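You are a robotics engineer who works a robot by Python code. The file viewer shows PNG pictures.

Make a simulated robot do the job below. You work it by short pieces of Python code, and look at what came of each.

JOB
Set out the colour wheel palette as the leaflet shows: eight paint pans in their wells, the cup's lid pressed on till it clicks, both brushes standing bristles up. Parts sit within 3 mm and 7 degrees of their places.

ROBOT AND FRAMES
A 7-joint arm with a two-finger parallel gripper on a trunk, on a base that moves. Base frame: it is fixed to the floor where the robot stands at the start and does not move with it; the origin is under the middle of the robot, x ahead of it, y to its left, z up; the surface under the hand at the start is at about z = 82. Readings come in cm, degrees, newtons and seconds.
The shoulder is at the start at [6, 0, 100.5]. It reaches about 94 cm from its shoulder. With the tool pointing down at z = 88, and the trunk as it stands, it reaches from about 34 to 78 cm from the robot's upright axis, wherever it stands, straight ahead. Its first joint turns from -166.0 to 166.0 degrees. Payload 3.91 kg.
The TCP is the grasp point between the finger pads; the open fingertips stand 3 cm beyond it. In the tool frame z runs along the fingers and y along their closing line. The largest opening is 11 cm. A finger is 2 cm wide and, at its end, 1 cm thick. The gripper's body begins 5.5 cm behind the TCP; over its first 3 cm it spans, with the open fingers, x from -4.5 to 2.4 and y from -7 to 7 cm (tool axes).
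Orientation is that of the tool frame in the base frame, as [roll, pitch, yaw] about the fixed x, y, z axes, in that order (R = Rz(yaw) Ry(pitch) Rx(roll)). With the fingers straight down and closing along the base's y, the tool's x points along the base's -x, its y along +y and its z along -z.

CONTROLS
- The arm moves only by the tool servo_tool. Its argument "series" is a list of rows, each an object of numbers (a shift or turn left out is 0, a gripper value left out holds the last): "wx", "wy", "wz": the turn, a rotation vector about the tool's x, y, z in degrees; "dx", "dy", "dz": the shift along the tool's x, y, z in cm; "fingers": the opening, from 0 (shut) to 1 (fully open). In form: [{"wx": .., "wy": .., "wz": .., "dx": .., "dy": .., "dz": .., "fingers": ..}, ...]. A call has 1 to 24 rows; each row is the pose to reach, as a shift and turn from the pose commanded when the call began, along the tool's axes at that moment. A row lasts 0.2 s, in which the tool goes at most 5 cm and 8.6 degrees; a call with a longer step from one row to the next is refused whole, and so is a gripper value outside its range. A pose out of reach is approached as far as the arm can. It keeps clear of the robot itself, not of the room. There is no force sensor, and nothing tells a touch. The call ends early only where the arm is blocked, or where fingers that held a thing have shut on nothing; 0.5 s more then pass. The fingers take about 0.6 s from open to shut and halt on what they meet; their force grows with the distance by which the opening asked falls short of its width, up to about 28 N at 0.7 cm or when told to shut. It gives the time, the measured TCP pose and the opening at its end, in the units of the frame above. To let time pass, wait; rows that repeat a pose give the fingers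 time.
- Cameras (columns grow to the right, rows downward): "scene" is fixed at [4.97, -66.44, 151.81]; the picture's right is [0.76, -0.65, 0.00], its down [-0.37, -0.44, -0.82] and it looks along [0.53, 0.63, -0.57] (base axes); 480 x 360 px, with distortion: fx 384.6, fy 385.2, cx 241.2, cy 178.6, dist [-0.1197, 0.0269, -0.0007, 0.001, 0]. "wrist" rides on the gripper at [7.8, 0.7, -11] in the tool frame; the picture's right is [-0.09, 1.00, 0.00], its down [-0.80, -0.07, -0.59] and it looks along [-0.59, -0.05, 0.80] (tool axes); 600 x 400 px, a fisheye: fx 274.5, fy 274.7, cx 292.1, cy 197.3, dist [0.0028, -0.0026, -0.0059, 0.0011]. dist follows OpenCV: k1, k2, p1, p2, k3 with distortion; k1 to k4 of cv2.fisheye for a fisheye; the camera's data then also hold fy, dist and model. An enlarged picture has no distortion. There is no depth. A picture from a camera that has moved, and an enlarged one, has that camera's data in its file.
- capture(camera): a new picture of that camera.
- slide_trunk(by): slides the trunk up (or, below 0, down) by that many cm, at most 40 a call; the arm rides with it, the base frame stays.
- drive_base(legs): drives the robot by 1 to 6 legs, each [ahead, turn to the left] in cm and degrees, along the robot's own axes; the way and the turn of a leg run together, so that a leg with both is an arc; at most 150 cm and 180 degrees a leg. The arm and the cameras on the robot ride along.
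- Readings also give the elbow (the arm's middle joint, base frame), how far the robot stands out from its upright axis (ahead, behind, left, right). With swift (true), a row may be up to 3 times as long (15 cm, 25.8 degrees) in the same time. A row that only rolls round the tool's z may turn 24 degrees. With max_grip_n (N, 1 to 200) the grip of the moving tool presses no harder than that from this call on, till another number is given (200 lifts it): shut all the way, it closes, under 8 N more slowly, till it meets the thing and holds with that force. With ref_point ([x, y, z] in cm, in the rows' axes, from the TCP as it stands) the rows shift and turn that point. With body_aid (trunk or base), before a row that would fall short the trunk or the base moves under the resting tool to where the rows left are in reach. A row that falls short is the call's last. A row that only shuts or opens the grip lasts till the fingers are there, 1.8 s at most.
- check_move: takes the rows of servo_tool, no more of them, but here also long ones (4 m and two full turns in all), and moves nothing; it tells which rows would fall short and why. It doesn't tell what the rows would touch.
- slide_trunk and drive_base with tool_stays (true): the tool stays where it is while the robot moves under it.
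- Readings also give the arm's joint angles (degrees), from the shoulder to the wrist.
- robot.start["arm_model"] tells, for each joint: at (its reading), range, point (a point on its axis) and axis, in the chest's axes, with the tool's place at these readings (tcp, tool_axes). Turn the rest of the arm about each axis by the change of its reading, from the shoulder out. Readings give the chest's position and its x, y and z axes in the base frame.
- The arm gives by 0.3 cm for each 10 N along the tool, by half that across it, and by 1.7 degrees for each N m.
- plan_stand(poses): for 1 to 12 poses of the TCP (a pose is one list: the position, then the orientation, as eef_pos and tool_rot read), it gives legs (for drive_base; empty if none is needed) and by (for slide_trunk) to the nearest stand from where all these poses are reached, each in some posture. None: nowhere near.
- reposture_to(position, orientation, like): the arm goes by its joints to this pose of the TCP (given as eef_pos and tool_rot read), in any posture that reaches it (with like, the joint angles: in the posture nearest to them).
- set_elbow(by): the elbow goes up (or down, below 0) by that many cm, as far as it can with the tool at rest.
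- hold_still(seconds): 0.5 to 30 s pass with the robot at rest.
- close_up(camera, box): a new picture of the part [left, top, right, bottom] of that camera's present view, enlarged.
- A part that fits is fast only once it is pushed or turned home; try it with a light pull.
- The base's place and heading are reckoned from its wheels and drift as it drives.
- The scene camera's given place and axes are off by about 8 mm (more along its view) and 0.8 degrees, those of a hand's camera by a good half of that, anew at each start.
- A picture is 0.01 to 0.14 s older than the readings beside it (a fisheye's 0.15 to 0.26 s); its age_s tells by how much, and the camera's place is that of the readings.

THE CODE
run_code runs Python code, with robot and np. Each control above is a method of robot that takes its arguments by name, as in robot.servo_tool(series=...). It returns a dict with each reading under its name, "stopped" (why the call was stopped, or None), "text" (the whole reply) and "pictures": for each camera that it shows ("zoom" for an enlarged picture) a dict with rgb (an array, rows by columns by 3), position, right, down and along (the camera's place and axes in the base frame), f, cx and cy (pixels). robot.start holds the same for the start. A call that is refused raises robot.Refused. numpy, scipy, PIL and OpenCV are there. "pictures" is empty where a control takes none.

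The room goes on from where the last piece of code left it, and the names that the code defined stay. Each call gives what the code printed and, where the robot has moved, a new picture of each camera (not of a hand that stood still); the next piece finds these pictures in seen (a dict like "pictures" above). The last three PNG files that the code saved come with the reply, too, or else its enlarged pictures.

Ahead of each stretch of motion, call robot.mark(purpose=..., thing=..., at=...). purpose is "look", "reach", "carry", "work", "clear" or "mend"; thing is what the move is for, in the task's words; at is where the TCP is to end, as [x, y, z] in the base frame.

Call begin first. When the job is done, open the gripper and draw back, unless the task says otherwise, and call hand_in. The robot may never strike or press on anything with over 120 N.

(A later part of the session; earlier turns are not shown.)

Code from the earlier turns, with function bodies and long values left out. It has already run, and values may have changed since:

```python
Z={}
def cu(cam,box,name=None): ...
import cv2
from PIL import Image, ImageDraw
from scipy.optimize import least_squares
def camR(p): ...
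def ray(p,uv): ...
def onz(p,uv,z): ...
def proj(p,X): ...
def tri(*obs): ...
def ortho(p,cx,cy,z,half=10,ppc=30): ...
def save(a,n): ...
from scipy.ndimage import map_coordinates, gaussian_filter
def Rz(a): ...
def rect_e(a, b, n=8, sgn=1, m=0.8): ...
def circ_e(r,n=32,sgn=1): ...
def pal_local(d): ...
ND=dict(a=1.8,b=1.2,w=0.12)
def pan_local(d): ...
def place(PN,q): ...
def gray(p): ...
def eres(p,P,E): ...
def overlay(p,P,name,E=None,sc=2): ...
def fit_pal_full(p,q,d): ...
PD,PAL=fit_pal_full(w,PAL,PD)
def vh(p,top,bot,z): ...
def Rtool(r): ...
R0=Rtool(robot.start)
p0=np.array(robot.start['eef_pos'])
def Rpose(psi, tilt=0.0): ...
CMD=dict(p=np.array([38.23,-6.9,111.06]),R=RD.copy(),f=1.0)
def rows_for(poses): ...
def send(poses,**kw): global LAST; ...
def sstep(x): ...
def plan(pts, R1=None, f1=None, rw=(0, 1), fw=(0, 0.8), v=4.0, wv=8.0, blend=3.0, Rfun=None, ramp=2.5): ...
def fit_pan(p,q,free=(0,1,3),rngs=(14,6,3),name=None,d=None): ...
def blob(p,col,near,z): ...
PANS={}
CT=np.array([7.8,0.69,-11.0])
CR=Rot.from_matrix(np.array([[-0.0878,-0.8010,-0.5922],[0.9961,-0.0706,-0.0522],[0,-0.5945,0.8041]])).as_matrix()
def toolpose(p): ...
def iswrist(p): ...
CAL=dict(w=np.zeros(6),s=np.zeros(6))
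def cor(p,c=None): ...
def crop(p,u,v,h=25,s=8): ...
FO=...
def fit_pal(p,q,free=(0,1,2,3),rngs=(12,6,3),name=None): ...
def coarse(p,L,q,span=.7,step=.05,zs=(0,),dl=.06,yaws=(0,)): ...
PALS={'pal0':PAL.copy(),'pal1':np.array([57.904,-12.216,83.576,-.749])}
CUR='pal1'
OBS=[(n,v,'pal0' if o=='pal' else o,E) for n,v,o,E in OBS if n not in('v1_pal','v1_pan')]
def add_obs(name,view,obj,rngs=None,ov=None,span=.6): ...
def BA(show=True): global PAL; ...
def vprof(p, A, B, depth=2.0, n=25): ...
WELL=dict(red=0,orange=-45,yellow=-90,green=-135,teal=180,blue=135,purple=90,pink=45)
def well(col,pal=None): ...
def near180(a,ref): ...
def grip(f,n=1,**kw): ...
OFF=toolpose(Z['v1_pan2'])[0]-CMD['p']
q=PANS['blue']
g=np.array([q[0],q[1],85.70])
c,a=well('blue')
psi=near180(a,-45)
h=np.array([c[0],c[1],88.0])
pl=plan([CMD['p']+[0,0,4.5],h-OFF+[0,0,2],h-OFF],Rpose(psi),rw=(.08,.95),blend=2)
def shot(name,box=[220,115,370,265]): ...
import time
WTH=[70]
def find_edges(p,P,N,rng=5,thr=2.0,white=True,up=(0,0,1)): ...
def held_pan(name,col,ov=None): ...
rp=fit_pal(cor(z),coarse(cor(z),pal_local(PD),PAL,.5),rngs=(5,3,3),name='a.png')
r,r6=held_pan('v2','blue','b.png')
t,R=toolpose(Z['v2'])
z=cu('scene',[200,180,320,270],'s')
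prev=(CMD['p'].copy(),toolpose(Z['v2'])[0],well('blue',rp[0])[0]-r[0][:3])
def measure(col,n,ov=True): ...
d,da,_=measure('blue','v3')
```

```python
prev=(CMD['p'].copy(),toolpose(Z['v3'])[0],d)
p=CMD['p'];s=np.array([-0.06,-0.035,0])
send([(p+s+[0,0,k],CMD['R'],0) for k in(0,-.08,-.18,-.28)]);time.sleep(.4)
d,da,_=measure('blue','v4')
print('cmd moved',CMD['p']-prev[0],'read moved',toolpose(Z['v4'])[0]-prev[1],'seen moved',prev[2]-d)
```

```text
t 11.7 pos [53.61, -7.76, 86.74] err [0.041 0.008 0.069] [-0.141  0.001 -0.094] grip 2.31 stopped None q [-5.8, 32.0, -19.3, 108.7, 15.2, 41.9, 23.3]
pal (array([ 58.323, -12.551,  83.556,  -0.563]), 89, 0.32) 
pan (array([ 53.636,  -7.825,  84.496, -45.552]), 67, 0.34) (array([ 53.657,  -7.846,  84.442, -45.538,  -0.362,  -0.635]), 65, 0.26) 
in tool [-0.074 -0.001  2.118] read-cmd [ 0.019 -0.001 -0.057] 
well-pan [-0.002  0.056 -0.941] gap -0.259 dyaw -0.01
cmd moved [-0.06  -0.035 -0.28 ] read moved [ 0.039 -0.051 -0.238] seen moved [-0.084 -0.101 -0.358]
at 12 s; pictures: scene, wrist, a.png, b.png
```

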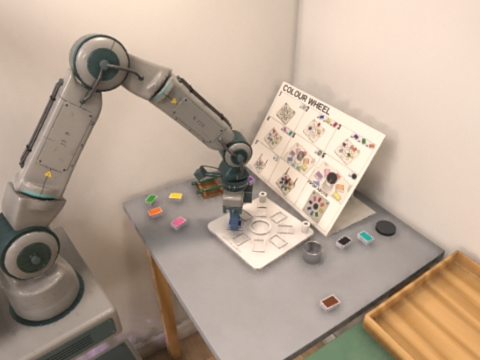

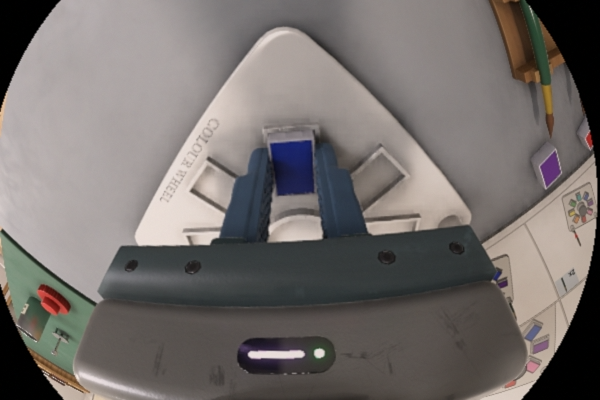

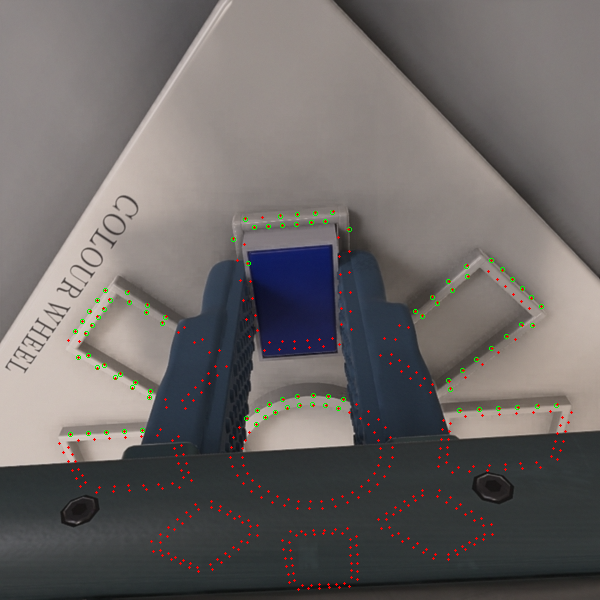

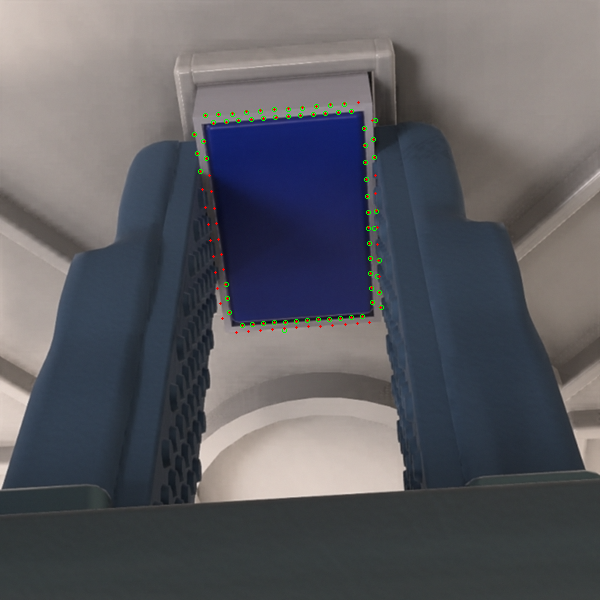

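```python
z=cu('scene',[170,120,290,240],'s_hand2')
def box(x0,x1,y0,y1,z0,z1): return np.array([[x,y,z] for x in(x0,x1) for y in(y0,y1) for z in(z0,z1)],float)
EDG=[(i,j) for i in range(8) for j in range(i+1,8) if bin(i^j).count('1')==1]
HAND=dict(body=box(-2.5,2.5,-6,6,-11,-5.5),back=box(-4.5,-2.5,-2.5,2.5,-11,-7),cam=box(-1.7,1.7,-1.7,1.7,-2.8,0)@CR.T+CT,neck=box(-4,4,-4,4,-17,-11))
def drawhand(p,t,R,sc=2):
    im=Image.fromarray(p['rgb']).resize((p['rgb'].shape[1]*sc,p['rgb'].shape[0]*sc),Image.BICUBIC);d=ImageDraw.Draw(im)
    for B in HAND.values():
        uv=(proj(cor(p),B@R.T+t)+.5)*sc
        for i,j in EDG: d.line([*uv[i],*uv[j]],fill=(255,0,0))
    c=t+R@[0,0,-20.5];u,v=(proj(cor(p),c)[0]+.5)*sc;r=7*p['f']*sc/((c-p['position'])@p['along']);d.ellipse([u-r,v-r,u+r,v+r],outline=(0,255,0))
    return np.array(im)
save(np.vstack([drawhand(z,CMD['p'],CMD['R']),drawhand(Z['s_hand'],p0,R0)]),'a.png');save(drawhand(Z['v1_s'],*toolpose(Z['v1_pan2'])),'b.png')
A=onz(cor(Z['s_floor']),[(167,347),(250,306),(298,277),(355,246)],0);B=onz(cor(Z['w_floor']),[(203,165),(169,345)],0)
T=onz(cor(Z['w_pans']),[(597,85),(490,310),(372,560)],82.1);print(A,B,T)
u=T[2]-T[0];u/=np.linalg.norm(u);WN=np.array([-u[1],u[0],0]);print(WN,A@WN,B@WN,T@WN)
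for zz in(7,8,9,10): print(zz,onz(cor(Z['s_floor']),[(285,222),(328,199)],zz)@WN,onz(cor(Z['w_floor']),[(215,345),(240,230)],zz)@WN)
print({c:round(float(q[:3]@WN),2) for c,q in PANS.items()})
```

```text
[[29.075 24.244  0.   ]
 [39.66  22.339  0.   ]
 [46.46  21.813  0.   ]
 [54.615 20.744  0.   ]] [[24.465 24.895  0.   ]
 [36.588 23.235  0.   ]] [[35.641 22.538 82.1  ]
 [44.06  21.465 82.1  ]
 [57.058 19.857 82.1  ]]
[0.124 0.992 0.   ] [27.669 27.094 27.416 27.369] [27.742 27.6  ] [26.792 26.773 26.792]
7 [30.942 30.991] [29.757 29.92 ]
8 [30.272 30.321] [29.477 29.639]
9 [29.602 29.65 ] [29.197 29.357]
10 [28.932 28.98 ] [28.917 29.076]
{'blue': -1.6, 'pink': 8.78, 'orange': 16.36, 'green': 22.4, 'yellow': 19.79, 'red': 22.43, 'purple': 14.98, 'teal': -23.15}
at 12 s; pictures: a.png, b.png
```

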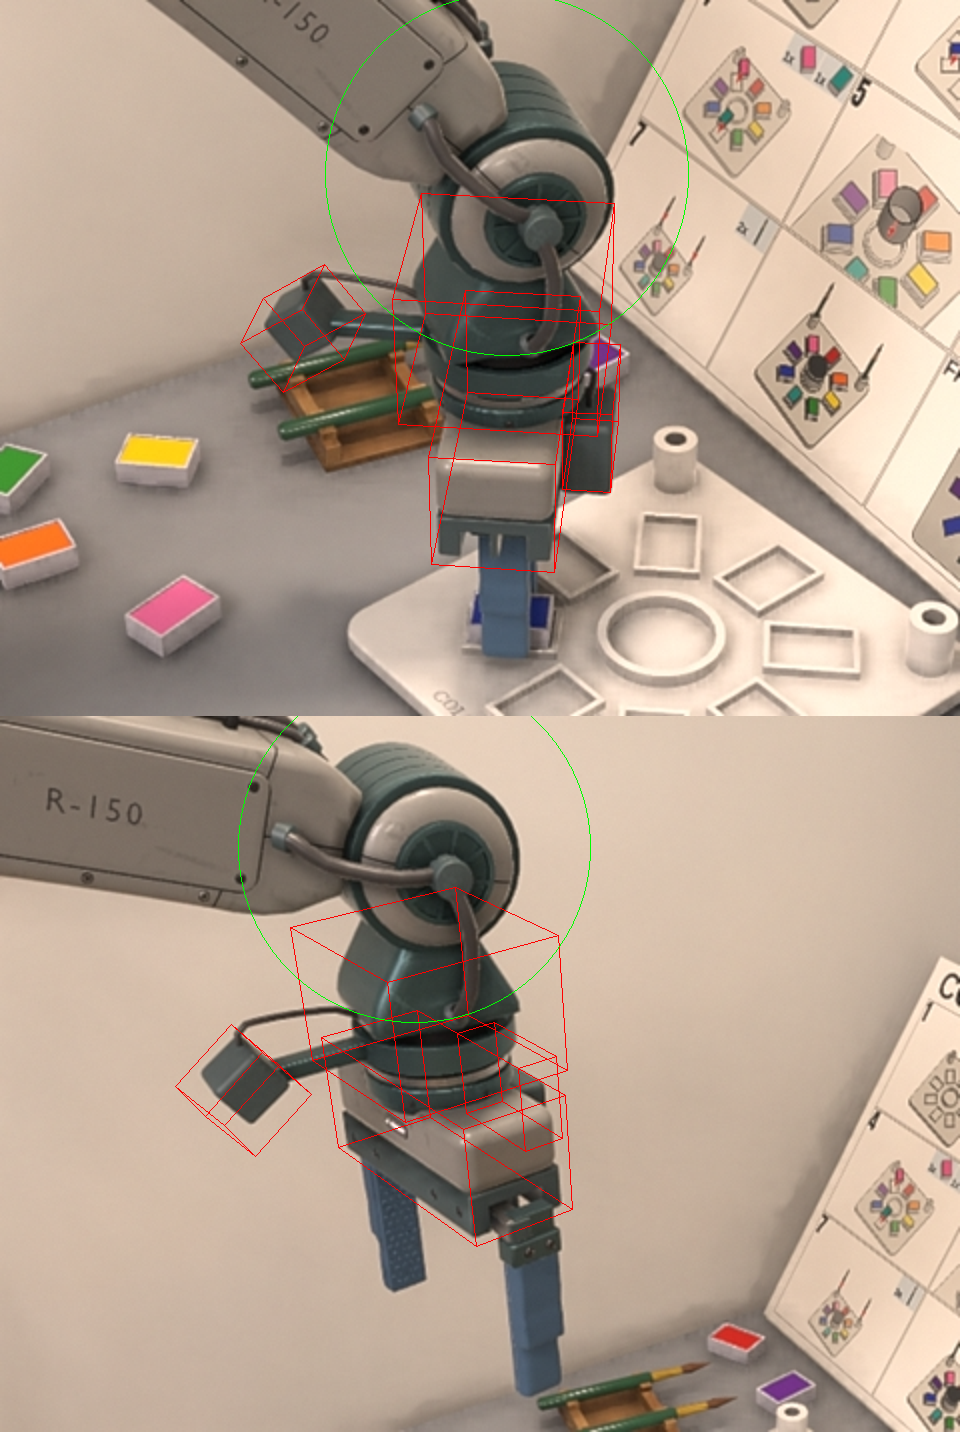

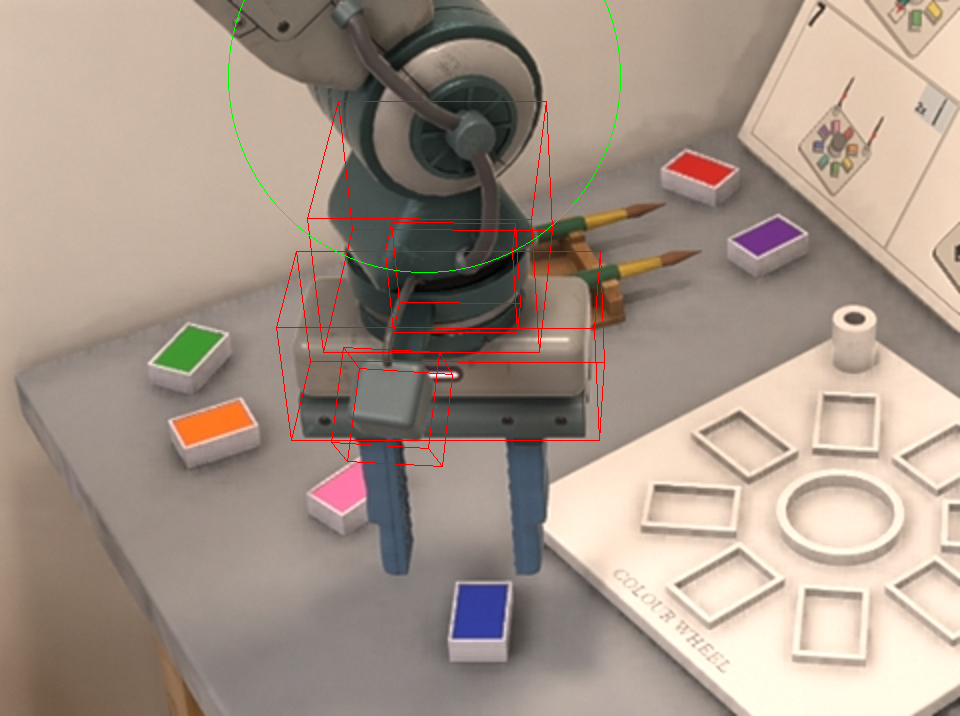

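```python
HAND=dict(body=box(-2.45,2.45,-5.75,5.75,-10.5,-5.5),back=box(-4.5,-2.5,-2.5,2.5,-11,-6.5),cam=box(-1.45,1.45,-1.45,1.45,-2.8,0)@CR.T+CT,neck=box(-3.6,3.6,-3.6,3.6,-17,-11))
HP=np.vstack(list(HAND.values()))
FL=onz(cor(Z['s_br']),(349,47),82.1);FR=onz(cor(Z['s_cup']),(313,72),82.1);LU=(FL-FR)/np.linalg.norm(FL-FR);c=cor(Z['s_corner'])
for F,uv in((FL,(209,112)),(FR,(338,178))):
    dd=ray(c,uv)[0];T=c['position']+((F-c['position'])@LU)/(dd@LU)*dd;print(F,T,np.degrees(np.arctan2(np.hypot(*(T-F)[:2]),(T-F)[2])))
LB=np.array([LU[1],-LU[0],0]);LN=-LB*np.cos(np.radians(27))+np.array([0,0,1])*np.sin(np.radians(27))
def clear(t,R,op=4.5):
    X=np.vstack([HP,box(-1,1,-op/2-1.4,op/2+1.4,-5.5,0.5),box(-1,1,-op/2-1,op/2+1,.5,3)])@R.T+t;w=t+R@[0,0,-20.5]
    return np.array([min(28.8-(X@WN).max(),28.8-w@WN-6.2),min(((X-FR)@LN).min(),(w-FR)@LN-6.2)-.4])
def tcp_for(c,psi,tilt,low=.55):
    # c: centre of the pan's bottom; the lowest fingertip corner ends 'low' above it
    R=Rpose(psi,tilt);return np.array(c)+[0,0,low+abs(np.sin(np.radians(tilt)))]-3*R[:,2]
for col in('yellow','red','purple','green','orange','pink','teal'):
    q=PANS[col];c,a=well(col);print(col)
    for k in range(4):
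        psi=(q[3]+90*k+180)%360-180;s=f"  {'side' if k%2==0 else 'end '} psi {psi:6.0f}:"
        for tl in(-20,-10,0,10,20):
            t=tcp_for(q[:3]-[0,0,1.2],psi,tl);R=Rpose(psi,tl);cl=clear(t,R,4.5+1.2*(k%2));s+=f"  [{tl}] w{cl[0]:.1f} l{cl[1]:.1f} r{np.linalg.norm(t+R@[0,0,-20.5]-[6,0,100.5]):.0f}"
        print(s)
```

```text
[76.984 16.216 82.1  ] [ 90.743  14.018 108.358] 27.952117101965225
[ 70.304 -25.61   82.1  ] [ 85.092 -27.972 108.142] 29.90017301759626
yellow
  side psi    -47:  [-20] w4.2 l21.0 r49  [-10] w2.2 l22.0 r47  [0] w0.4 l22.0 r45  [10] w-1.2 l22.1 r44  [20] w-2.6 l22.3 r42
  end  psi     43:  [-20] w-3.3 l21.0 r52  [-10] w-0.3 l21.2 r49  [0] w2.8 l21.2 r45  [10] w4.6 l21.4 r42  [20] w5.8 l21.6 r38
  side psi    133:  [-20] w-2.4 l22.3 r42  [-10] w0.2 l22.1 r44  [0] w2.8 l22.0 r45  [10] w4.0 l21.0 r47  [20] w5.0 l18.5 r49
  end  psi   -137:  [-20] w5.0 l21.6 r38  [-10] w2.6 l21.4 r42  [0] w0.5 l21.2 r45  [10] w-1.5 l21.2 r49  [20] w-3.3 l19.6 r52
red
  side psi    -74:  [-20] w1.2 l0.7 r69  [-10] w-1.6 l1.0 r68  [0] w-4.2 l1.0 r68  [10] w-6.5 l1.1 r67  [20] w-8.5 l1.3 r67
  end  psi     16:  [-20] w-3.0 l0.5 r75  [-10] w-1.4 l1.7 r72  [0] w0.1 l1.7 r68  [10] w0.7 l1.8 r63  [20] w1.3 l2.0 r59
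  side psi    106:  [-20] w-7.2 l1.3 r67  [-10] w-3.6 l1.1 r67  [0] w0.2 l1.0 r68  [10] w2.8 l1.0 r68  [20] w4.2 l0.7 r69
  end  psi   -164:  [-20] w1.3 l2.0 r59  [-10] w0.7 l1.8 r63  [0] w0.1 l1.6 r68  [10] w-1.4 l-1.3 r72  [20] w-3.0 l-4.0 r75
purple
  side psi      0:  [-20] w6.6 l0.7 r73  [-10] w7.1 l2.4 r69  [0] w7.6 l2.8 r65  [10] w8.0 l3.0 r61  [20] w8.2 l3.2 r57
  end  psi     90:  [-20] w-0.4 l0.9 r66  [-10] w3.6 l0.8 r66  [0] w7.6 l0.6 r65  [10] w10.7 l0.6 r65  [20] w12.4 l0.7 r65
  side psi   -180:  [-20] w8.2 l3.2 r57  [-10] w8.0 l3.0 r61  [0] w7.6 l1.6 r65  [10] w7.1 l-1.5 r69  [20] w6.6 l-4.4 r73
  end  psi    -90:  [-20] w8.9 l0.7 r65  [-10] w5.9 l0.6 r65  [0] w3.1 l0.6 r65  [10] w0.6 l0.8 r66  [20] w-1.5 l0.9 r66
green
  side psi     29:  [-20] w-4.5 l27.2 r48  [-10] w-2.2 l28.2 r45  [0] w0.2 l28.2 r41  [10] w1.2 l28.3 r36  [20] w2.1 l28.5 r32
  end  psi    119:  [-20] w-6.3 l27.7 r41  [-10] w-3.1 l27.5 r40  [0] w0.2 l27.4 r41  [10] w2.3 l27.4 r41  [20] w3.4 l26.9 r42
  side psi   -151:  [-20] w2.1 l28.5 r32  [-10] w1.2 l28.3 r36  [0] w-0.3 l28.2 r41  [10] w-2.2 l26.3 r45  [20] w-4.5 l23.8 r48
  end  psi    -61:  [-20] w1.3 l27.1 r42  [-10] w-1.2 l27.4 r41  [0] w-3.5 l27.4 r41  [10] w-5.5 l27.5 r40  [20] w-7.3 l27.7 r41
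orange
  side psi    -11:  [-20] w6.7 l28.3 r44  [-10] w6.5 l30.0 r40  [0] w6.2 l30.5 r37  [10] w6.0 l30.7 r33  [20] w5.7 l30.9 r30
  end  psi     79:  [-20] w-1.8 l28.1 r41  [-10] w2.2 l28.1 r39  [0] w6.2 l28.1 r37  [10] w9.5 l28.1 r35  [20] w11.2 l28.1 r33
  side psi    169:  [-20] w5.7 l30.9 r30  [-10] w6.0 l30.7 r33  [0] w6.2 l28.9 r37  [10] w6.5 l25.8 r40  [20] w6.7 l22.9 r44
  end  psi   -101:  [-20] w7.6 l28.1 r33  [-10] w4.5 l28.1 r35  [0] w1.7 l28.1 r37  [10] w-0.8 l28.1 r39  [20] w-2.9 l28.1 r41
pink
  side psi     10:  [-20] w11.4 l24.5 r45  [-10] w12.6 l26.2 r42  [0] w13.8 l26.2 r38  [10] w14.3 l26.4 r34  [20] w14.7 l26.6 r29
  end  psi    100:  [-20] w6.2 l24.8 r38  [-10] w9.9 l24.7 r37  [0] w13.8 l24.5 r38  [10] w16.6 l24.5 r38  [20] w18.0 l24.5 r39
  side psi   -170:  [-20] w14.7 l26.6 r29  [-10] w14.3 l26.4 r34  [0] w13.8 l25.5 r38  [10] w12.6 l22.5 r42  [20] w11.4 l19.7 r45
  end  psi    -80:  [-20] w14.9 l24.5 r39  [-10] w12.0 l24.5 r38  [0] w9.3 l24.5 r38  [10] w6.9 l24.7 r37  [20] w4.9 l24.8 r38
teal
  side psi     81:  [-20] w37.7 l-10.2 r77  [-10] w41.7 l-10.2 r78  [0] w45.8 l-10.2 r79  [10] w49.1 l-10.2 r80  [20] w50.9 l-10.2 r81
  end  psi    171:  [-20] w45.5 l-7.9 r71  [-10] w45.6 l-8.1 r75  [0] w45.8 l-9.9 r79  [10] w45.9 l-13.0 r83  [20] w46.0 l-16.0 r86
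  side psi    -99:  [-20] w47.1 l-10.2 r81  [-10] w44.0 l-10.2 r80  [0] w41.2 l-10.2 r79  [10] w38.7 l-10.2 r78  [20] w36.6 l-10.2 r77
  end  psi     -9:  [-20] w46.0 l-10.5 r86  [-10] w45.9 l-8.8 r83  [0] w45.8 l-8.2 r79  [10] w45.6 l-8.1 r75  [20] w45.5 l-7.9 r71
at 12 s; pictures: none, as the robot has not moved
```

```python
ZT=82.03
def release_and_reach(prev_thing,thing,via,hover,R,op,at,rel=3.1,up=4.0,rw=(.1,.95),**kw):
    p=CMD['p'].copy()
    robot.mark(purpose='clear',thing=prev_thing,at=(p+[0,0,up]).tolist())
    grip(rel/11)
    pl=plan([p+[0,0,up]]+via+[hover],R,op/11,rw=rw,fw=(.2,.7),blend=2.2)
    cl=np.array([clear(a,b,c*11) for a,b,c in pl]);print('rows',len(pl),'min clear',cl.min(0))
    robot.mark(purpose='reach',thing=thing,at=list(map(float,at)))
    send(pl,**kw);time.sleep(.4)
def look_pan(col,n,box=[215,75,365,225]):
    z=cu('wrist',box,n);p=cor(z);q=PANS[col]
    r=fit_pan(p,blob(p,col,q,ZT+1.2),free=(0,1,2,3),rngs=(8,5,3,2),name='b.png');t,R=toolpose(z)
    print(col,r,'prior',q,'read-cmd',t-CMD['p']);return r[0],t-CMD['p']
q=PANS['yellow'];psi=q[3];TL=-10;g=tcp_for([q[0],q[1],ZT],psi,TL,.5)
print(robot.check_move(series=rows_for([(g+[0,0,4],Rpose(psi,TL),0),(g,Rpose(psi,TL),0)]))['text'])
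release_and_reach('blue paint pan','yellow paint pan',[g+[0,0,5]],g+[0,0,2.2],Rpose(psi,TL),4.0,g)
qy,OFF=look_pan('yellow','v5')
z=cu('scene',[200,180,320,270],'s');print(fit_pal(cor(z),PAL,free=(0,1,3),rngs=(4,3)),PAL);save(z['rgb'],'a.png')
```

```text
every row is in reach
t 12.3 pos [53.6, -7.91, 86.59] err [ 0.031 -0.142 -0.081] [-0.071 -0.07  -0.093] grip 3.12 stopped None q [-5.8, 32.1, -19.3, 108.8, 15.3, 41.7, 23.3]
rows 10 min clear [ 2.249 15.801]
t 14.7 pos [49.26, 13.2, 87.83] err [ 0.243 -0.273 -0.028] [ 0.201 -0.217 -0.128] grip 4.03 stopped None q [-24.8, 28.9, -14.3, 111.6, 21.2, 47.4, 43.6]
yellow (array([ 48.702,  13.848,  82.979, -47.342]), 96, 0.19) prior [ 48.663  13.856  83.346 -47.224] read-cmd [ 0.243 -0.059 -0.003]
(array([ 58.399, -12.571,  83.59 ,  -0.463]), 200, 0.1) [ 58.401 -12.557  83.59   -0.507]
at 15 s; pictures: scene, wrist, b.png, a.png
```

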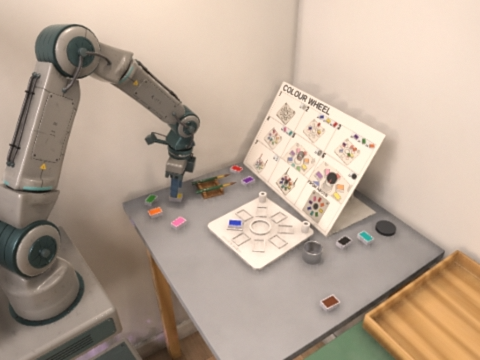

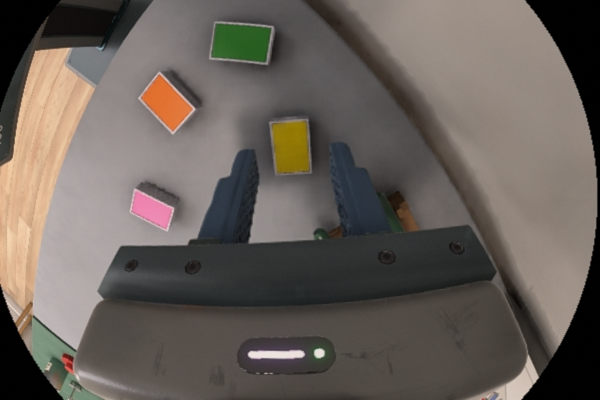

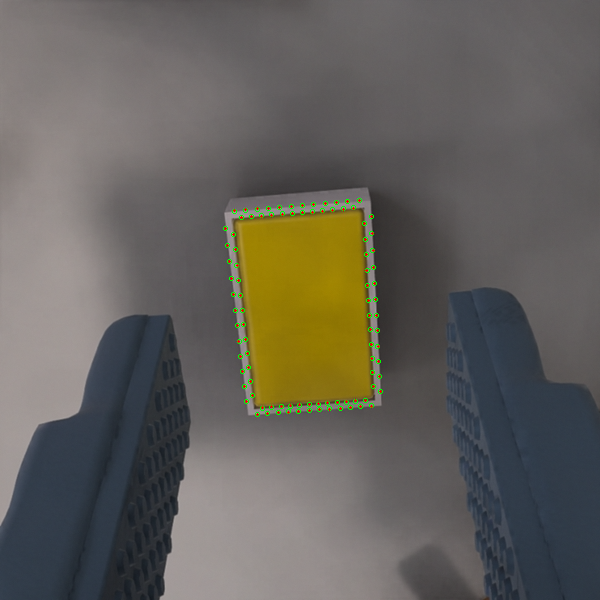

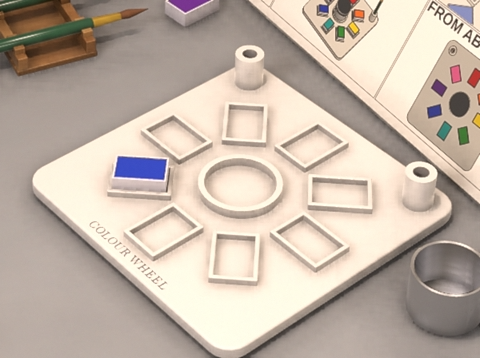

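```python
def check_seated(cols,z=None):
    z=z or cu('scene',[222,198,302,258],'s');p=cor(z);rp=fit_pal(p,PAL,free=(0,1,3),rngs=(5,3,2));print('palette',rp)
    for col in cols:
        c,a=well(col,rp[0]);q=np.r_[c+[0,0,.75],a];r=fit_pan(p,q,rngs=(4,3,2));print(col,r[0]-q,r[1:])
    return rp[0]
check_seated(['blue'])
cu('wrist',[120,10,290,150],'v5b')
add_obs('v5',5,'yellow');add_obs('v5b',5,'green');add_obs('v5b',5,'orange');add_obs('v2w',2,'pal1');add_obs('v3w',3,'pal1')
import inspect
def BA(show=True,ps=.1,pr=.12):
    global PAL
    objs={o[2] for o in OBS};cols=sorted(o for o in objs if o[:3]!='pal');pals=sorted(o for o in objs if o[:3]=='pal');views=sorted({o[1] for o in OBS}-{'s'});pk=list(PD);nk=list(ND)
    x0=np.r_[CAL['w'],CAL['s'],PALS[pals[0]][2],PANS[cols[0]][2],np.ravel([PALS[c][[0,1,3]] for c in pals]),[PD[k] for k in pk],[ND[k] for k in nk],np.ravel([PANS[c][[0,1,3]] for c in cols]),np.zeros(6*len(views)),[.2,.06,0.97]]
    def un(x):
        i=14;pl={c:np.array([x[i+3*j],x[i+3*j+1],x[12],x[i+3*j+2]]) for j,c in enumerate(pals)};i+=3*len(pals)
        pd=dict(zip(pk,x[i:i+len(pk)]));i+=len(pk);nd=dict(zip(nk,x[i:i+3]));i+=3
        pn={c:np.array([x[i+3*j],x[i+3*j+1],x[13],x[i+3*j+2]]) for j,c in enumerate(cols)};i+=3*len(cols)
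        vs={v:x[i+6*j:i+6*j+6] for j,v in enumerate(views)}
        return x[:6],x[6:12],pl,pd,nd,pn,vs,x[-2:]
    cache={}
    def f(x,det=False):
        cw,cs,pl,pd,nd,pn,vs,fg=un(x);key=tuple(pd.values())+tuple(nd.values())
        if key not in cache: cache[key]=(pal_local(pd),pan_local(nd))
        LP,L=cache[key];out=[]
        for name,v,obj,E in OBS:
            p=cor(Z[name],cs if v=='s' else cw+vs[v]);e=eres(p,place(LP,pl[obj])[0] if obj in pl else place(L,pn[obj])[0],E)-x[-3]
            if det: print(name,obj,len(e),round(float(np.sqrt(np.mean(e**2))),2),end='; ')
            out.append(e/np.sqrt(max(1,len(e)/40))/.6)
        for name,sx,sy,w,uv in FO:
            t,R=toolpose(Z[name]);e=(proj(cor(Z[name],cw),t+R@[sx*fg[1],sy*(w/2+fg[0]),3])[0]-uv);out.append(e/1.5)
        out+=[cw/[.3,.3,.3,.4,.4,.4],cs/[.6,.6,1,.6,.6,.6],(fg-[.06,1])/[.05,.05],[(nd['a']-1.8)/.002]]+[v/[ps,ps,ps,pr,pr,pr] for v in vs.values()]
        return np.concatenate(out)
    s=least_squares(f,x0,max_nfev=6);cw,cs,pl,pd,nd,pn,vs,fg=un(s.x)
    sd=np.sqrt(np.diag(np.linalg.inv(s.jac.T@s.jac)))
    CAL.update(w=cw.copy(),s=cs.copy());PALS.update(pl);PAL=PALS[CUR].copy();PD.update(pd);ND.update(nd);PANS.update(pn)
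    if show: f(s.x,True)
    print('\nCAL',CAL,'sd',sd[:6],'\nPAL',PAL,'pan z',s.x[13].round(3),sd[12:14],{k:round(float(v),3) for k,v in {**PD,**ND}.items()},s.x[-3:])
    if show: print(pn)
    for k,v in vs.items(): print(k,v)
    return vs
vs=BA()
print(fit_pan(cor(Z['v5']),qy,free=(0,1,2,3),rngs=(8,4,2)))
for n in('v2','v3','v4'):
    w=Z[n+'w'];rp=fit_pal(cor(w),coarse(cor(w),pal_local(PD),PAL,.5),rngs=(5,3,3,2));r,r6=held_pan(n,'blue');t,R=toolpose(w)
    print(n,rp,R.T@(r[0][:3]-t),well('blue',rp[0])[0]-r[0][:3])
```

```text
palette (array([ 58.387, -12.591,  83.59 ,  -0.486]), 159, 0.14)
blue [ 0.128  0.218  0.    -0.141] (53, 0.24)
v5 yellow (array([ 48.702,  13.848,  82.979, -47.342]), 96, 0.19) 96
v5b green (array([42.235, 17.305, 82.994, 28.684]), 96, 0.21) 96
v5b orange (array([ 40.273,  11.457,  82.998, -11.105]), 96, 0.19) 96
v2w pal1 (array([ 58.311, -12.71 ,  83.319,  -0.597]), 151, 0.32) 140
v3w pal1 (array([ 58.191, -12.592,  83.445,  -0.521]), 111, 0.29) 110
w_wells pal0 522 0.27; s_pal pal0 535 0.23; w_blue blue 96 0.07; s_pans blue 96 0.13; w_pans pink 96 0.23; s_pans pink 96 0.11; w_pans orange 96 0.18; s_pans orange 92 0.15; w_pans green 96 0.15; s_pans green 91 0.19; w_pans yellow 95 0.17; s_pans yellow 89 0.23; s_br red 92 0.21; s_br purple 96 0.14; s_far teal 96 0.1; v1_pal pal1 358 0.4; s_pal1 pal1 536 0.26; v1_pan2 blue 96 0.12; v5 yellow 96 0.17; v5b green 96 0.09; v5b orange 96 0.09; v2w pal1 140 0.56; v3w pal1 110 0.58; 
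CAL {'w': array([-0.188, -0.067,  0.308, -0.317, -0.072, -0.084]), 's': array([ 0.603,  0.309, -1.164,  0.221,  0.142, -0.189])} sd [0.035 0.025 0.056 0.075 0.085 0.077] 
PAL [ 58.341 -12.638  83.422  -0.595] pan z 83.17 [0.077 0.076] {'R': 6.708, 'ao': 2.119, 'bo': 1.516, 'ai': 1.881, 'bi': 1.276, 'ri': 2.467, 'ro': 2.837, 'rz': 0.259, 'px': 8.423, 'py': 8.41, 'pz': 2.165, 'pi': 0.554, 'po': 1.03, 'a': 1.8, 'b': 1.198, 'w': 0.098} [0.404 0.059 0.963]
{'blue': array([42.601, -7.   , 83.17 , 50.033]), 'green': array([42.163, 17.326, 83.17 , 28.603]), 'orange': array([ 40.187,  11.469,  83.17 , -11.174]), 'pink': array([42.887,  3.459, 83.17 , 10.158]), 'purple': array([70.505,  6.226, 83.17 ,  0.382]), 'red': array([ 71.947,  13.568,  83.17 , -73.867]), 'teal': array([ 77.238, -33.164,  83.17 ,  80.953]), 'yellow': array([ 48.634,  13.86 ,  83.17 , -47.393])}
0 [-0.016 -0.013  0.064  0.096  0.043  0.085]
1 [0.122 0.055 0.155 0.068 0.014 0.023]
2 [ 0.051  0.078 -0.092 -0.036  0.01  -0.043]
3 [-0.102  0.102  0.053 -0.113 -0.026  0.019]
5 [ 0.077 -0.042 -0.171  0.016  0.003  0.016]
(array([ 48.698,  13.853,  82.996, -47.404]), 96, 0.39)
v2 (array([ 58.324, -12.74 ,  83.299,  -0.623]), 140, 0.29) [-0.097 -0.011  2.158] [-0.039  0.333 -2.465]
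v3 (array([ 58.205, -12.62 ,  83.425,  -0.515]), 109, 0.25) [-0.106 -0.011  2.181] [-0.102 -0.028 -1.247]
v4 (array([ 58.359, -12.559,  83.533,  -0.363]), 90, 0.33) [-0.096 -0.01   2.165] [ 0.     0.062 -0.916]
at 15 s; pictures: 064_zoom.png, 065_zoom.png
```

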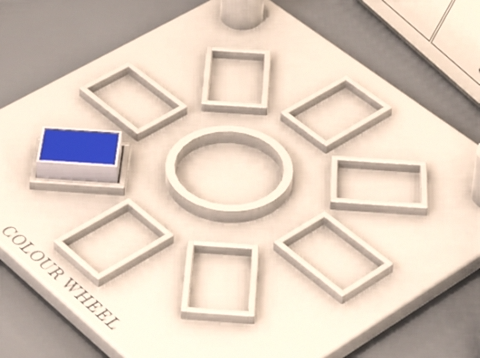

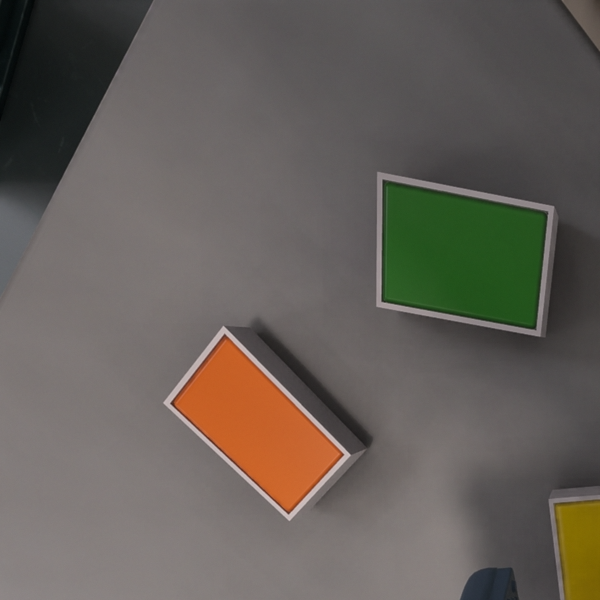

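```python
z=cu('scene',[218,211,254,238],'s_b');p=cor(z);c,a=well('blue')
rp=fit_pal(p,PAL,free=(0,1),rngs=(5,3,2));print(rp);c,a=well('blue',rp[0])
q=np.r_[c+[0,0,.9],a];r=fit_pan(p,q,free=(2,),rngs=(8,4,3));print(r,r[0][2]-c[2])
r=fit_pan(p,r[0],free=(0,1,3),rngs=(4,3));print(r,r[0][:3]-c)
r=fit_pan(p,np.r_[r[0],0,0],free=(0,1,3,4,5),rngs=(4,3));print(r)
save(cv2.resize(z['rgb'],None,fx=2,fy=2,interpolation=cv2.INTER_CUBIC),'a.png')
```

```text
(array([ 58.334, -12.691,  83.422,  -0.595]), 43, 0.72)
(array([ 53.64 ,  -7.899,  84.362, 134.405]), 41, 0.65) 0.940018662567681
(array([ 53.605,  -7.864,  84.362, 134.557]), 52, 0.41) [-0.035  0.035  0.94 ]
(array([ 53.432,  -8.02 ,  84.362, 132.435, -11.11 ,   1.941]), 48, 0.22)
at 15 s; pictures: a.png
```

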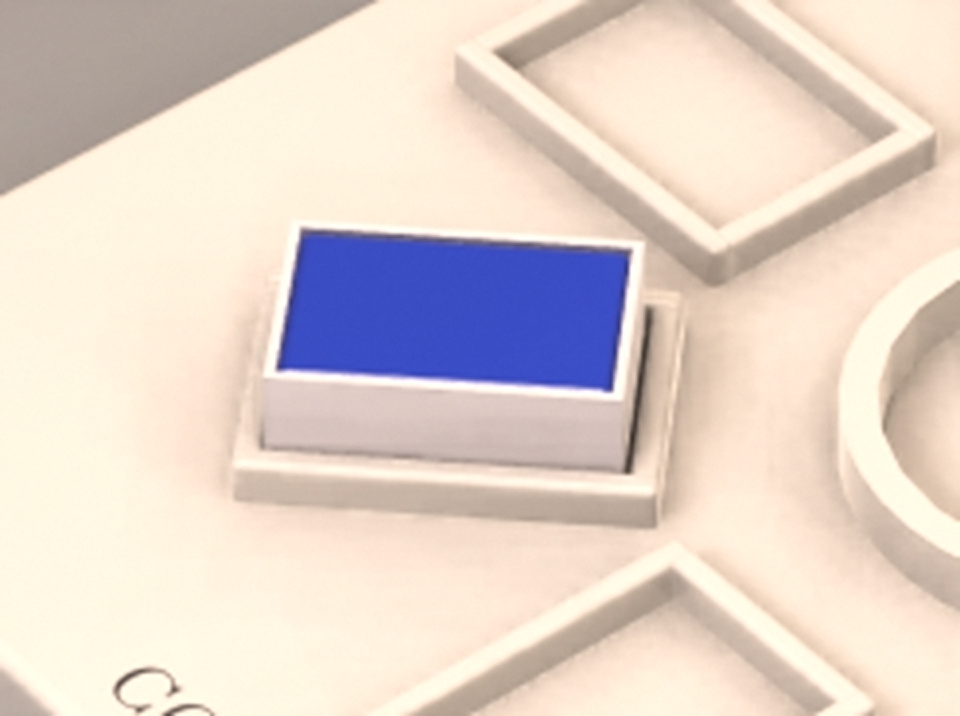

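```python
h=lambda *a:(np.array(a,float)+.5)/2-.5
rim=onz(p,h((233,461),(657,487),(685,296)),PAL[2]);print(rim,(rim[0]+rim[2])/2,np.linalg.norm(np.diff(rim,axis=0),axis=1))
for dz in(.7,.8,.9,1.0):
    X=onz(p,h((293,221),(645,241),(627,397),(263,376)),PAL[2]+dz);print(dz,X.mean(0),np.linalg.norm(X-np.roll(X,1,0),axis=1))
X=onz(p,h((627,397),(263,376)),PAL[2]+.9);print(vprof(p,X[0],X[1],2.2));print(vprof(p,rim[0],rim[1],1))
z=cu('scene',[326,178,354,202],'l7');save(cv2.resize(z['rgb'],None,fx=2,fy=2,interpolation=cv2.INTER_CUBIC),'a.png')
z=cu('scene',[352,226,380,248],'s_t');save(cv2.resize(z['rgb'],None,fx=2,fy=2,interpolation=cv2.INTER_CUBIC),'b.png')
q=PANS['teal'];A,B=[q[:3]+Rz(q[3])@[s*ND['a'],ND['b'],0] for s in(1,-1)];print('pan',vprof(cor(z),A,B))
```

```text
[[ 51.113  -7.376  83.422]
 [ 54.118 -10.4    83.422]
 [ 56.205  -8.394  83.422]] [53.659 -7.885 83.422] [4.263 2.894]
0.7 [53.796 -7.655 84.122] [2.377 3.606 2.376 3.659]
0.8 [53.724 -7.743 84.222] [2.373 3.601 2.372 3.654]
0.9 [53.652 -7.831 84.322] [2.37  3.595 2.369 3.649]
1.0 [53.58  -7.919 84.422] [2.366 3.59  2.365 3.643]
[(-0.1, 19.3), (0.03, -6.0), (1.01, 5.9), (1.29, -5.6)]
[(-0.16, 6.1), (-0.03, 3.0), (0.11, -5.6), (0.56, 4.5)]
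pan [(-0.11, 20.8), (0.01, -6.9), (1.27, -6.7), (1.38, 3.4)]
at 15 s; pictures: a.png, b.png
```

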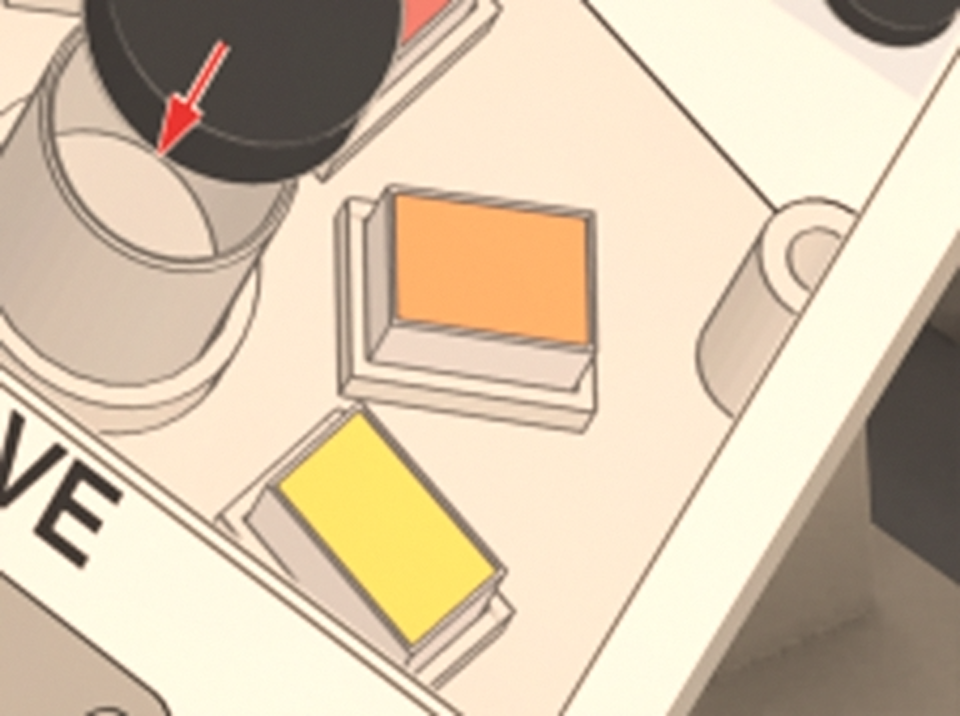

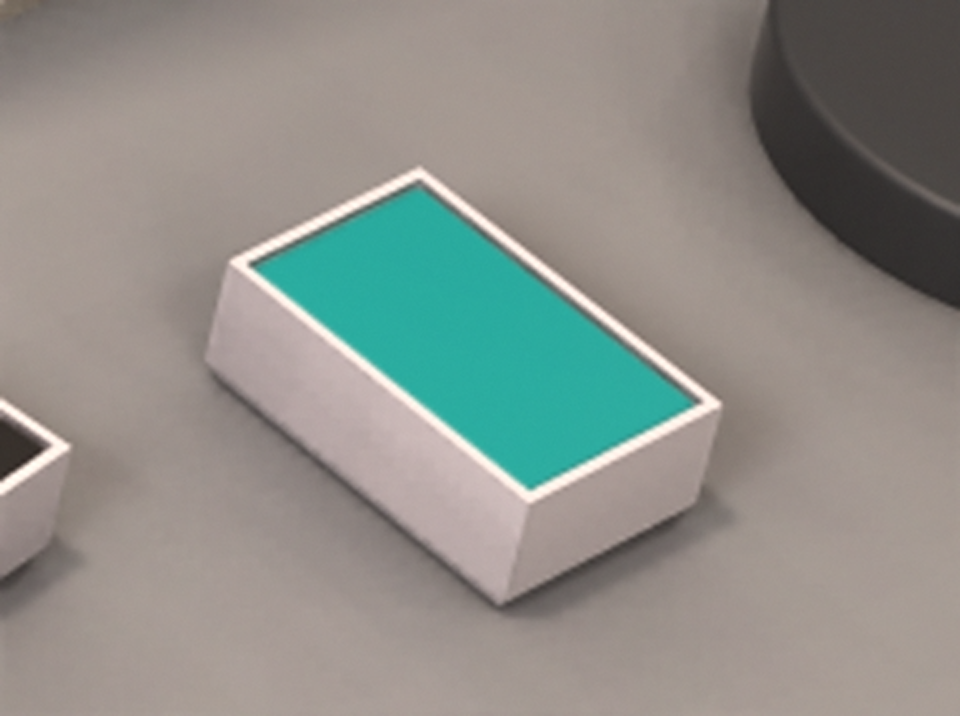

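```python
ZT=81.97
def pick(col,qm,off,psi,tl,low=.55,k=.6):
    # qm: pan as seen from the hover; blend the seen and the mapped place
    c=k*(qm[:3]-off)+(1-k)*PANS[col][:3];g=tcp_for(c-[0,0,1.2],psi,tl,low)
    robot.mark(purpose='reach',thing=col+' paint pan',at=g.tolist())
    send(plan([g],Rpose(psi,tl),v=1.5));r=grip(0,max_grip_n=15);assert r['grip_width']>1.9
def carry(col,psi_ref,tl,end=False,low=.55,gap=.55,via=None,zc=91.,rw=(.08,.93),up=None):
    c,a=well(col);psi=near180(a+(90 if end else 0),psi_ref);h=tcp_for(c+[0,0,gap],psi,tl,low);p=CMD['p']
    pl=plan([np.r_[p[:2],zc] if up is None else p+up]+(via or [])+[np.r_[h[:2],zc],h],Rpose(psi,tl),rw=rw,blend=2.5,ramp=3)
    print('rows',len(pl),'min clear',np.array([clear(a,b,3.6 if end else 2.4) for a,b,_ in pl]).min(0))
    robot.mark(purpose='carry',thing=col+' paint pan',at=(h-[0,0,gap+.4]).tolist())
    send(pl);time.sleep(.45)
psi=qy[3]
pick('yellow',qy,OFF,psi,-10,.52)
carry('yellow',90,-10,low=.52,zc=91.5,rw=(.03,.97))
d,da,q6=measure('yellow','v6')
```

```text
t 15.7 pos [48.99, 13.55, 85.54] err [0.108 0.045 0.034] [ 0.134 -0.144  0.307] grip 4.03 stopped None q [-24.1, 31.0, -13.4, 112.7, 22.6, 44.2, 42.2]
t 16.9 pos [49.03, 13.46, 85.49] err [ 0.148 -0.045 -0.016] [ 0.134 -0.144  0.307] grip 2.34 stopped None q [-24.1, 31.2, -13.3, 112.5, 22.5, 44.2, 42.2]
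rows 23 min clear [ 2.225 10.243]
t 22.0 pos [58.33, -18.72, 87.53] err [ 0.053  0.105 -0.09 ] [-0.301 -0.095 -0.288] grip 2.34 stopped None q [18.2, 37.2, 3.1, 95.2, -16.5, 46.0, -93.6]
pal (array([ 58.324, -12.467,  83.562,  -0.521]), 101, 0.35) 
pan (array([ 58.184, -19.06 ,  85.414,  89.105]), 70, 0.37) (array([ 58.19 , -19.048,  85.374,  89.208,   0.616,  -0.512]), 70, 0.38) 
in tool [0.11  0.014 2.296] read-cmd [-0.071  0.283  0.034] 
well-pan [ 0.079 -0.115 -1.852] gap 0.652 dyaw 0.37
at 22 s; pictures: scene, wrist, a.png, b.png
```

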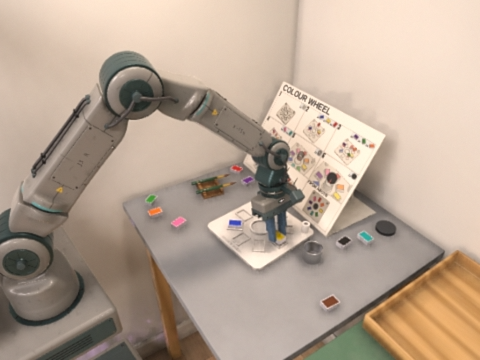

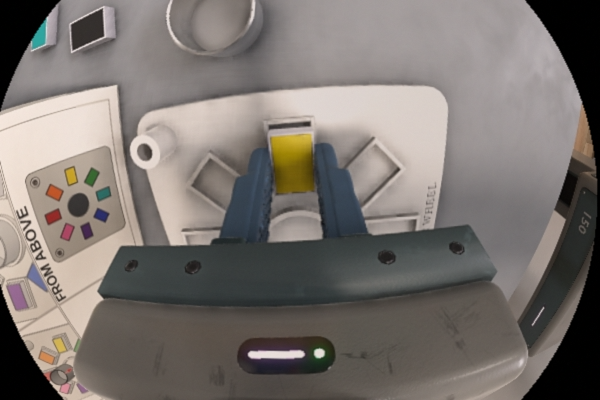

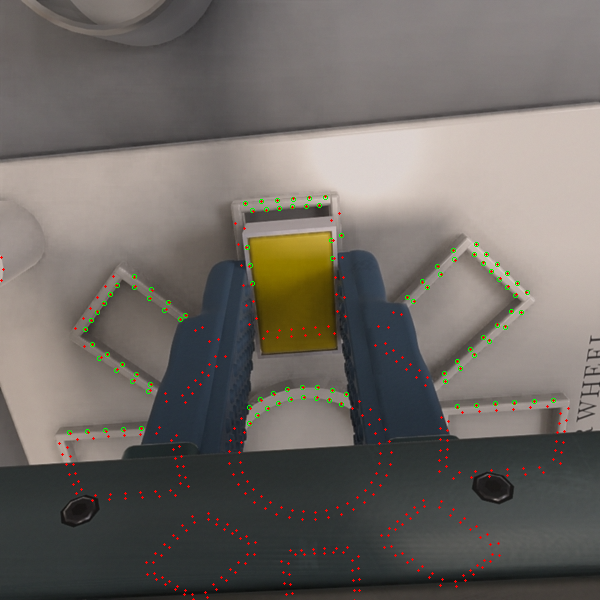

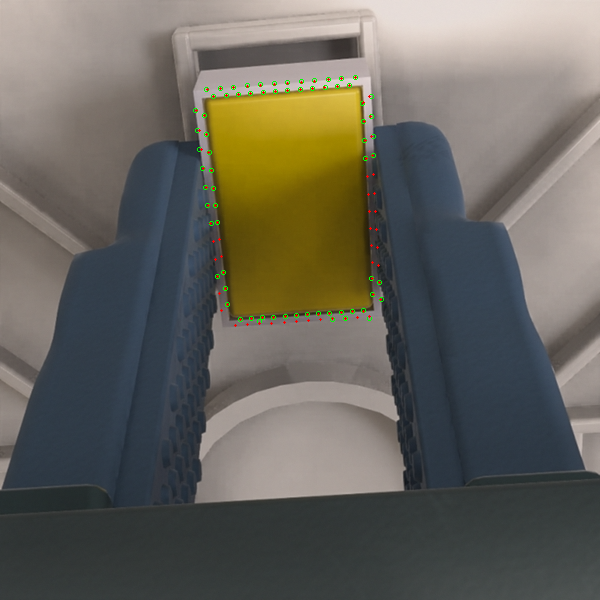

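```python
_er=eres
def eres(p,P,E): return ((proj(p,P[E[0]])-E[1])*E[2]).sum(1)-0.4
def fit_pal2(ps,q,free=(0,1,2,3),rngs=(5,3,3),d=None):
    q=np.array(q,float);free=list(free);L=pal_dense()
    def mk(x): qq=q.copy();qq[free]=x;return qq
    x=q[free]
    for rng in rngs:
        P,N=place(L,mk(x));Es=[]
        for p in ps:
            E=find_edges(p,P,N,rng*max(1,p['f']/700),thr=1.2);ok=~hidden(p,P[E[0]]);Es.append(tuple(k[ok] for k in E))
        s=least_squares(lambda x:np.concatenate([eres(p,place(L,mk(x))[0],E) for p,E in zip(ps,Es)]),x,loss='cauchy',f_scale=.6);x=s.x
    overlay(ps[0],place(L,mk(x))[0][Es[0][0]],'a.png',None,1)
    return mk(x),len(s.fun),round(float(np.median(abs(s.fun))),2)
HID=[1.25,1.9]
def hidden(p,P):
    # is the sight line cut by a finger or the held part?
    Rt=camR(p)@CR.T;o=CT+CAL['w'][:3];d=(P-p['position'])@Rt;h=np.zeros(len(P),bool)
    for z in np.arange(-5.5,3.6,.25):
        X=o+d*((z-o[2])/d[:,2])[:,None];ax,ay=abs(X[:,0]),abs(X[:,1])
        if z<=3.01: h|=(ax<1.12)&(ay>HID[0]-.15)&(ay<HID[0]+(1.45 if z<1 else 1.1))
        if z>=2: h|=(ax<HID[1])&(ay<HID[0])
    return h
def pal_dense():
    d=PD;P=[];N=[]
    for k in range(8):
        M=Rz(45*k)
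        for a,b,s in((d['ao'],d['bo'],1),(d['ai'],d['bi'],-1)):
            if s<0 and any((WELL[c]-45*k)%360==0 for c in DONE): continue
            p,n=rect_e(a,b,14,s,0.88);P.append((p+[d['R'],0,0])@M.T);N.append(n@M.T)
    for r,s in((d['ro'],1),(d['ri'],-1)):
        p,n=circ_e(r,48,s);P.append(p+[0,0,d['rz']]);N.append(n)
    for sy in(1,-1):
        for r,s in((d['po'],1),(d['pi'],-1)):
            p,n=circ_e(r,24,s);P.append(p+[d['px'],sy*d['py'],d['pz']]);N.append(n)
    return np.vstack(P),np.vstack(N)
DONE=['blue']
def measure(col,n,new=True,end=False):
    if new: shot(n);cu('wrist',[165,85,425,260],n+'w')
    z,w=Z[n],Z[n+'w'];HID[:]=[1.85,1.3] if end else [1.25,1.9]
    rp=max([fit_pal(cor(w),coarse(cor(w),pal_local(PD),PAL+[0,0,dz,0],.5),rngs=(5,3,3)) for dz in(.15,-.15)],key=lambda r:r[1])
    rp=fit_pal2([cor(w),cor(z)],rp[0])
    r,r6=held_pan(n,col,'b.png');t,R=toolpose(z);c,a=well(col,rp[0])
    d=c-r[0][:3];da=near180(a,r[0][3])-r[0][3]
    print('pal',rp,'\npan',r,r6,'\nin tool',R.T@(r[0][:3]-t),'actual-cmd',t-CMD['p']+well(col)[0]-c,'\nwell-pan',d,'gap',round(-d[2]-1.2,3),'dyaw',round(da,2))
    return d,da,r6[0]
d,da,q6=measure('yellow','v6',new=False)
def nudge(d,da,dz,n=3):
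    p=CMD['p'];R=CMD['R'];s=np.r_[d[:2],0]
    send([(p+s*min(1,2*k/n)+[0,0,dz*k/n],Rz(da*min(1,2*k/n))@R,CMD['f']) for k in range(1,n+1)]);time.sleep(.45)
assert np.hypot(*d[:2])<.3
nudge(d,da,d[2]+1.45)
d,da,q6=measure('yellow','v7')
```

```text
pal (array([ 58.361, -12.493,  83.614,  -0.647]), 308, 0.46) 
pan (array([ 58.188, -19.066,  85.438,  89.088]), 71, 0.12) (array([ 58.19 , -19.058,  85.414,  89.121,   0.279,  -0.326]), 71, 0.13) 
in tool [0.12  0.009 2.274] actual-cmd [-0.085  0.138 -0.159] 
well-pan [ 0.097 -0.135 -1.823] gap 0.623 dyaw 0.27
t 22.9 pos [58.43, -18.99, 87.36] err [ 0.055 -0.03   0.114] [-0.401 -0.096 -0.153] grip 2.34 stopped None q [18.5, 37.6, 3.2, 94.9, -16.6, 45.8, -94.2]
pal (array([ 58.342, -12.69 ,  83.636,  -0.603]), 273, 0.47) 
pan (array([ 58.325, -19.481,  85.191,  89.702]), 64, 0.11) (array([ 58.326, -19.475,  85.174,  89.714,   0.158,  -0.255]), 64, 0.09) 
in tool [0.119 0.008 2.277] actual-cmd [-0.042  0.057 -0.05 ] 
well-pan [-0.053  0.083 -1.555] gap 0.355 dyaw -0.3
at 23 s; pictures: scene, wrist, a.png, b.png
```

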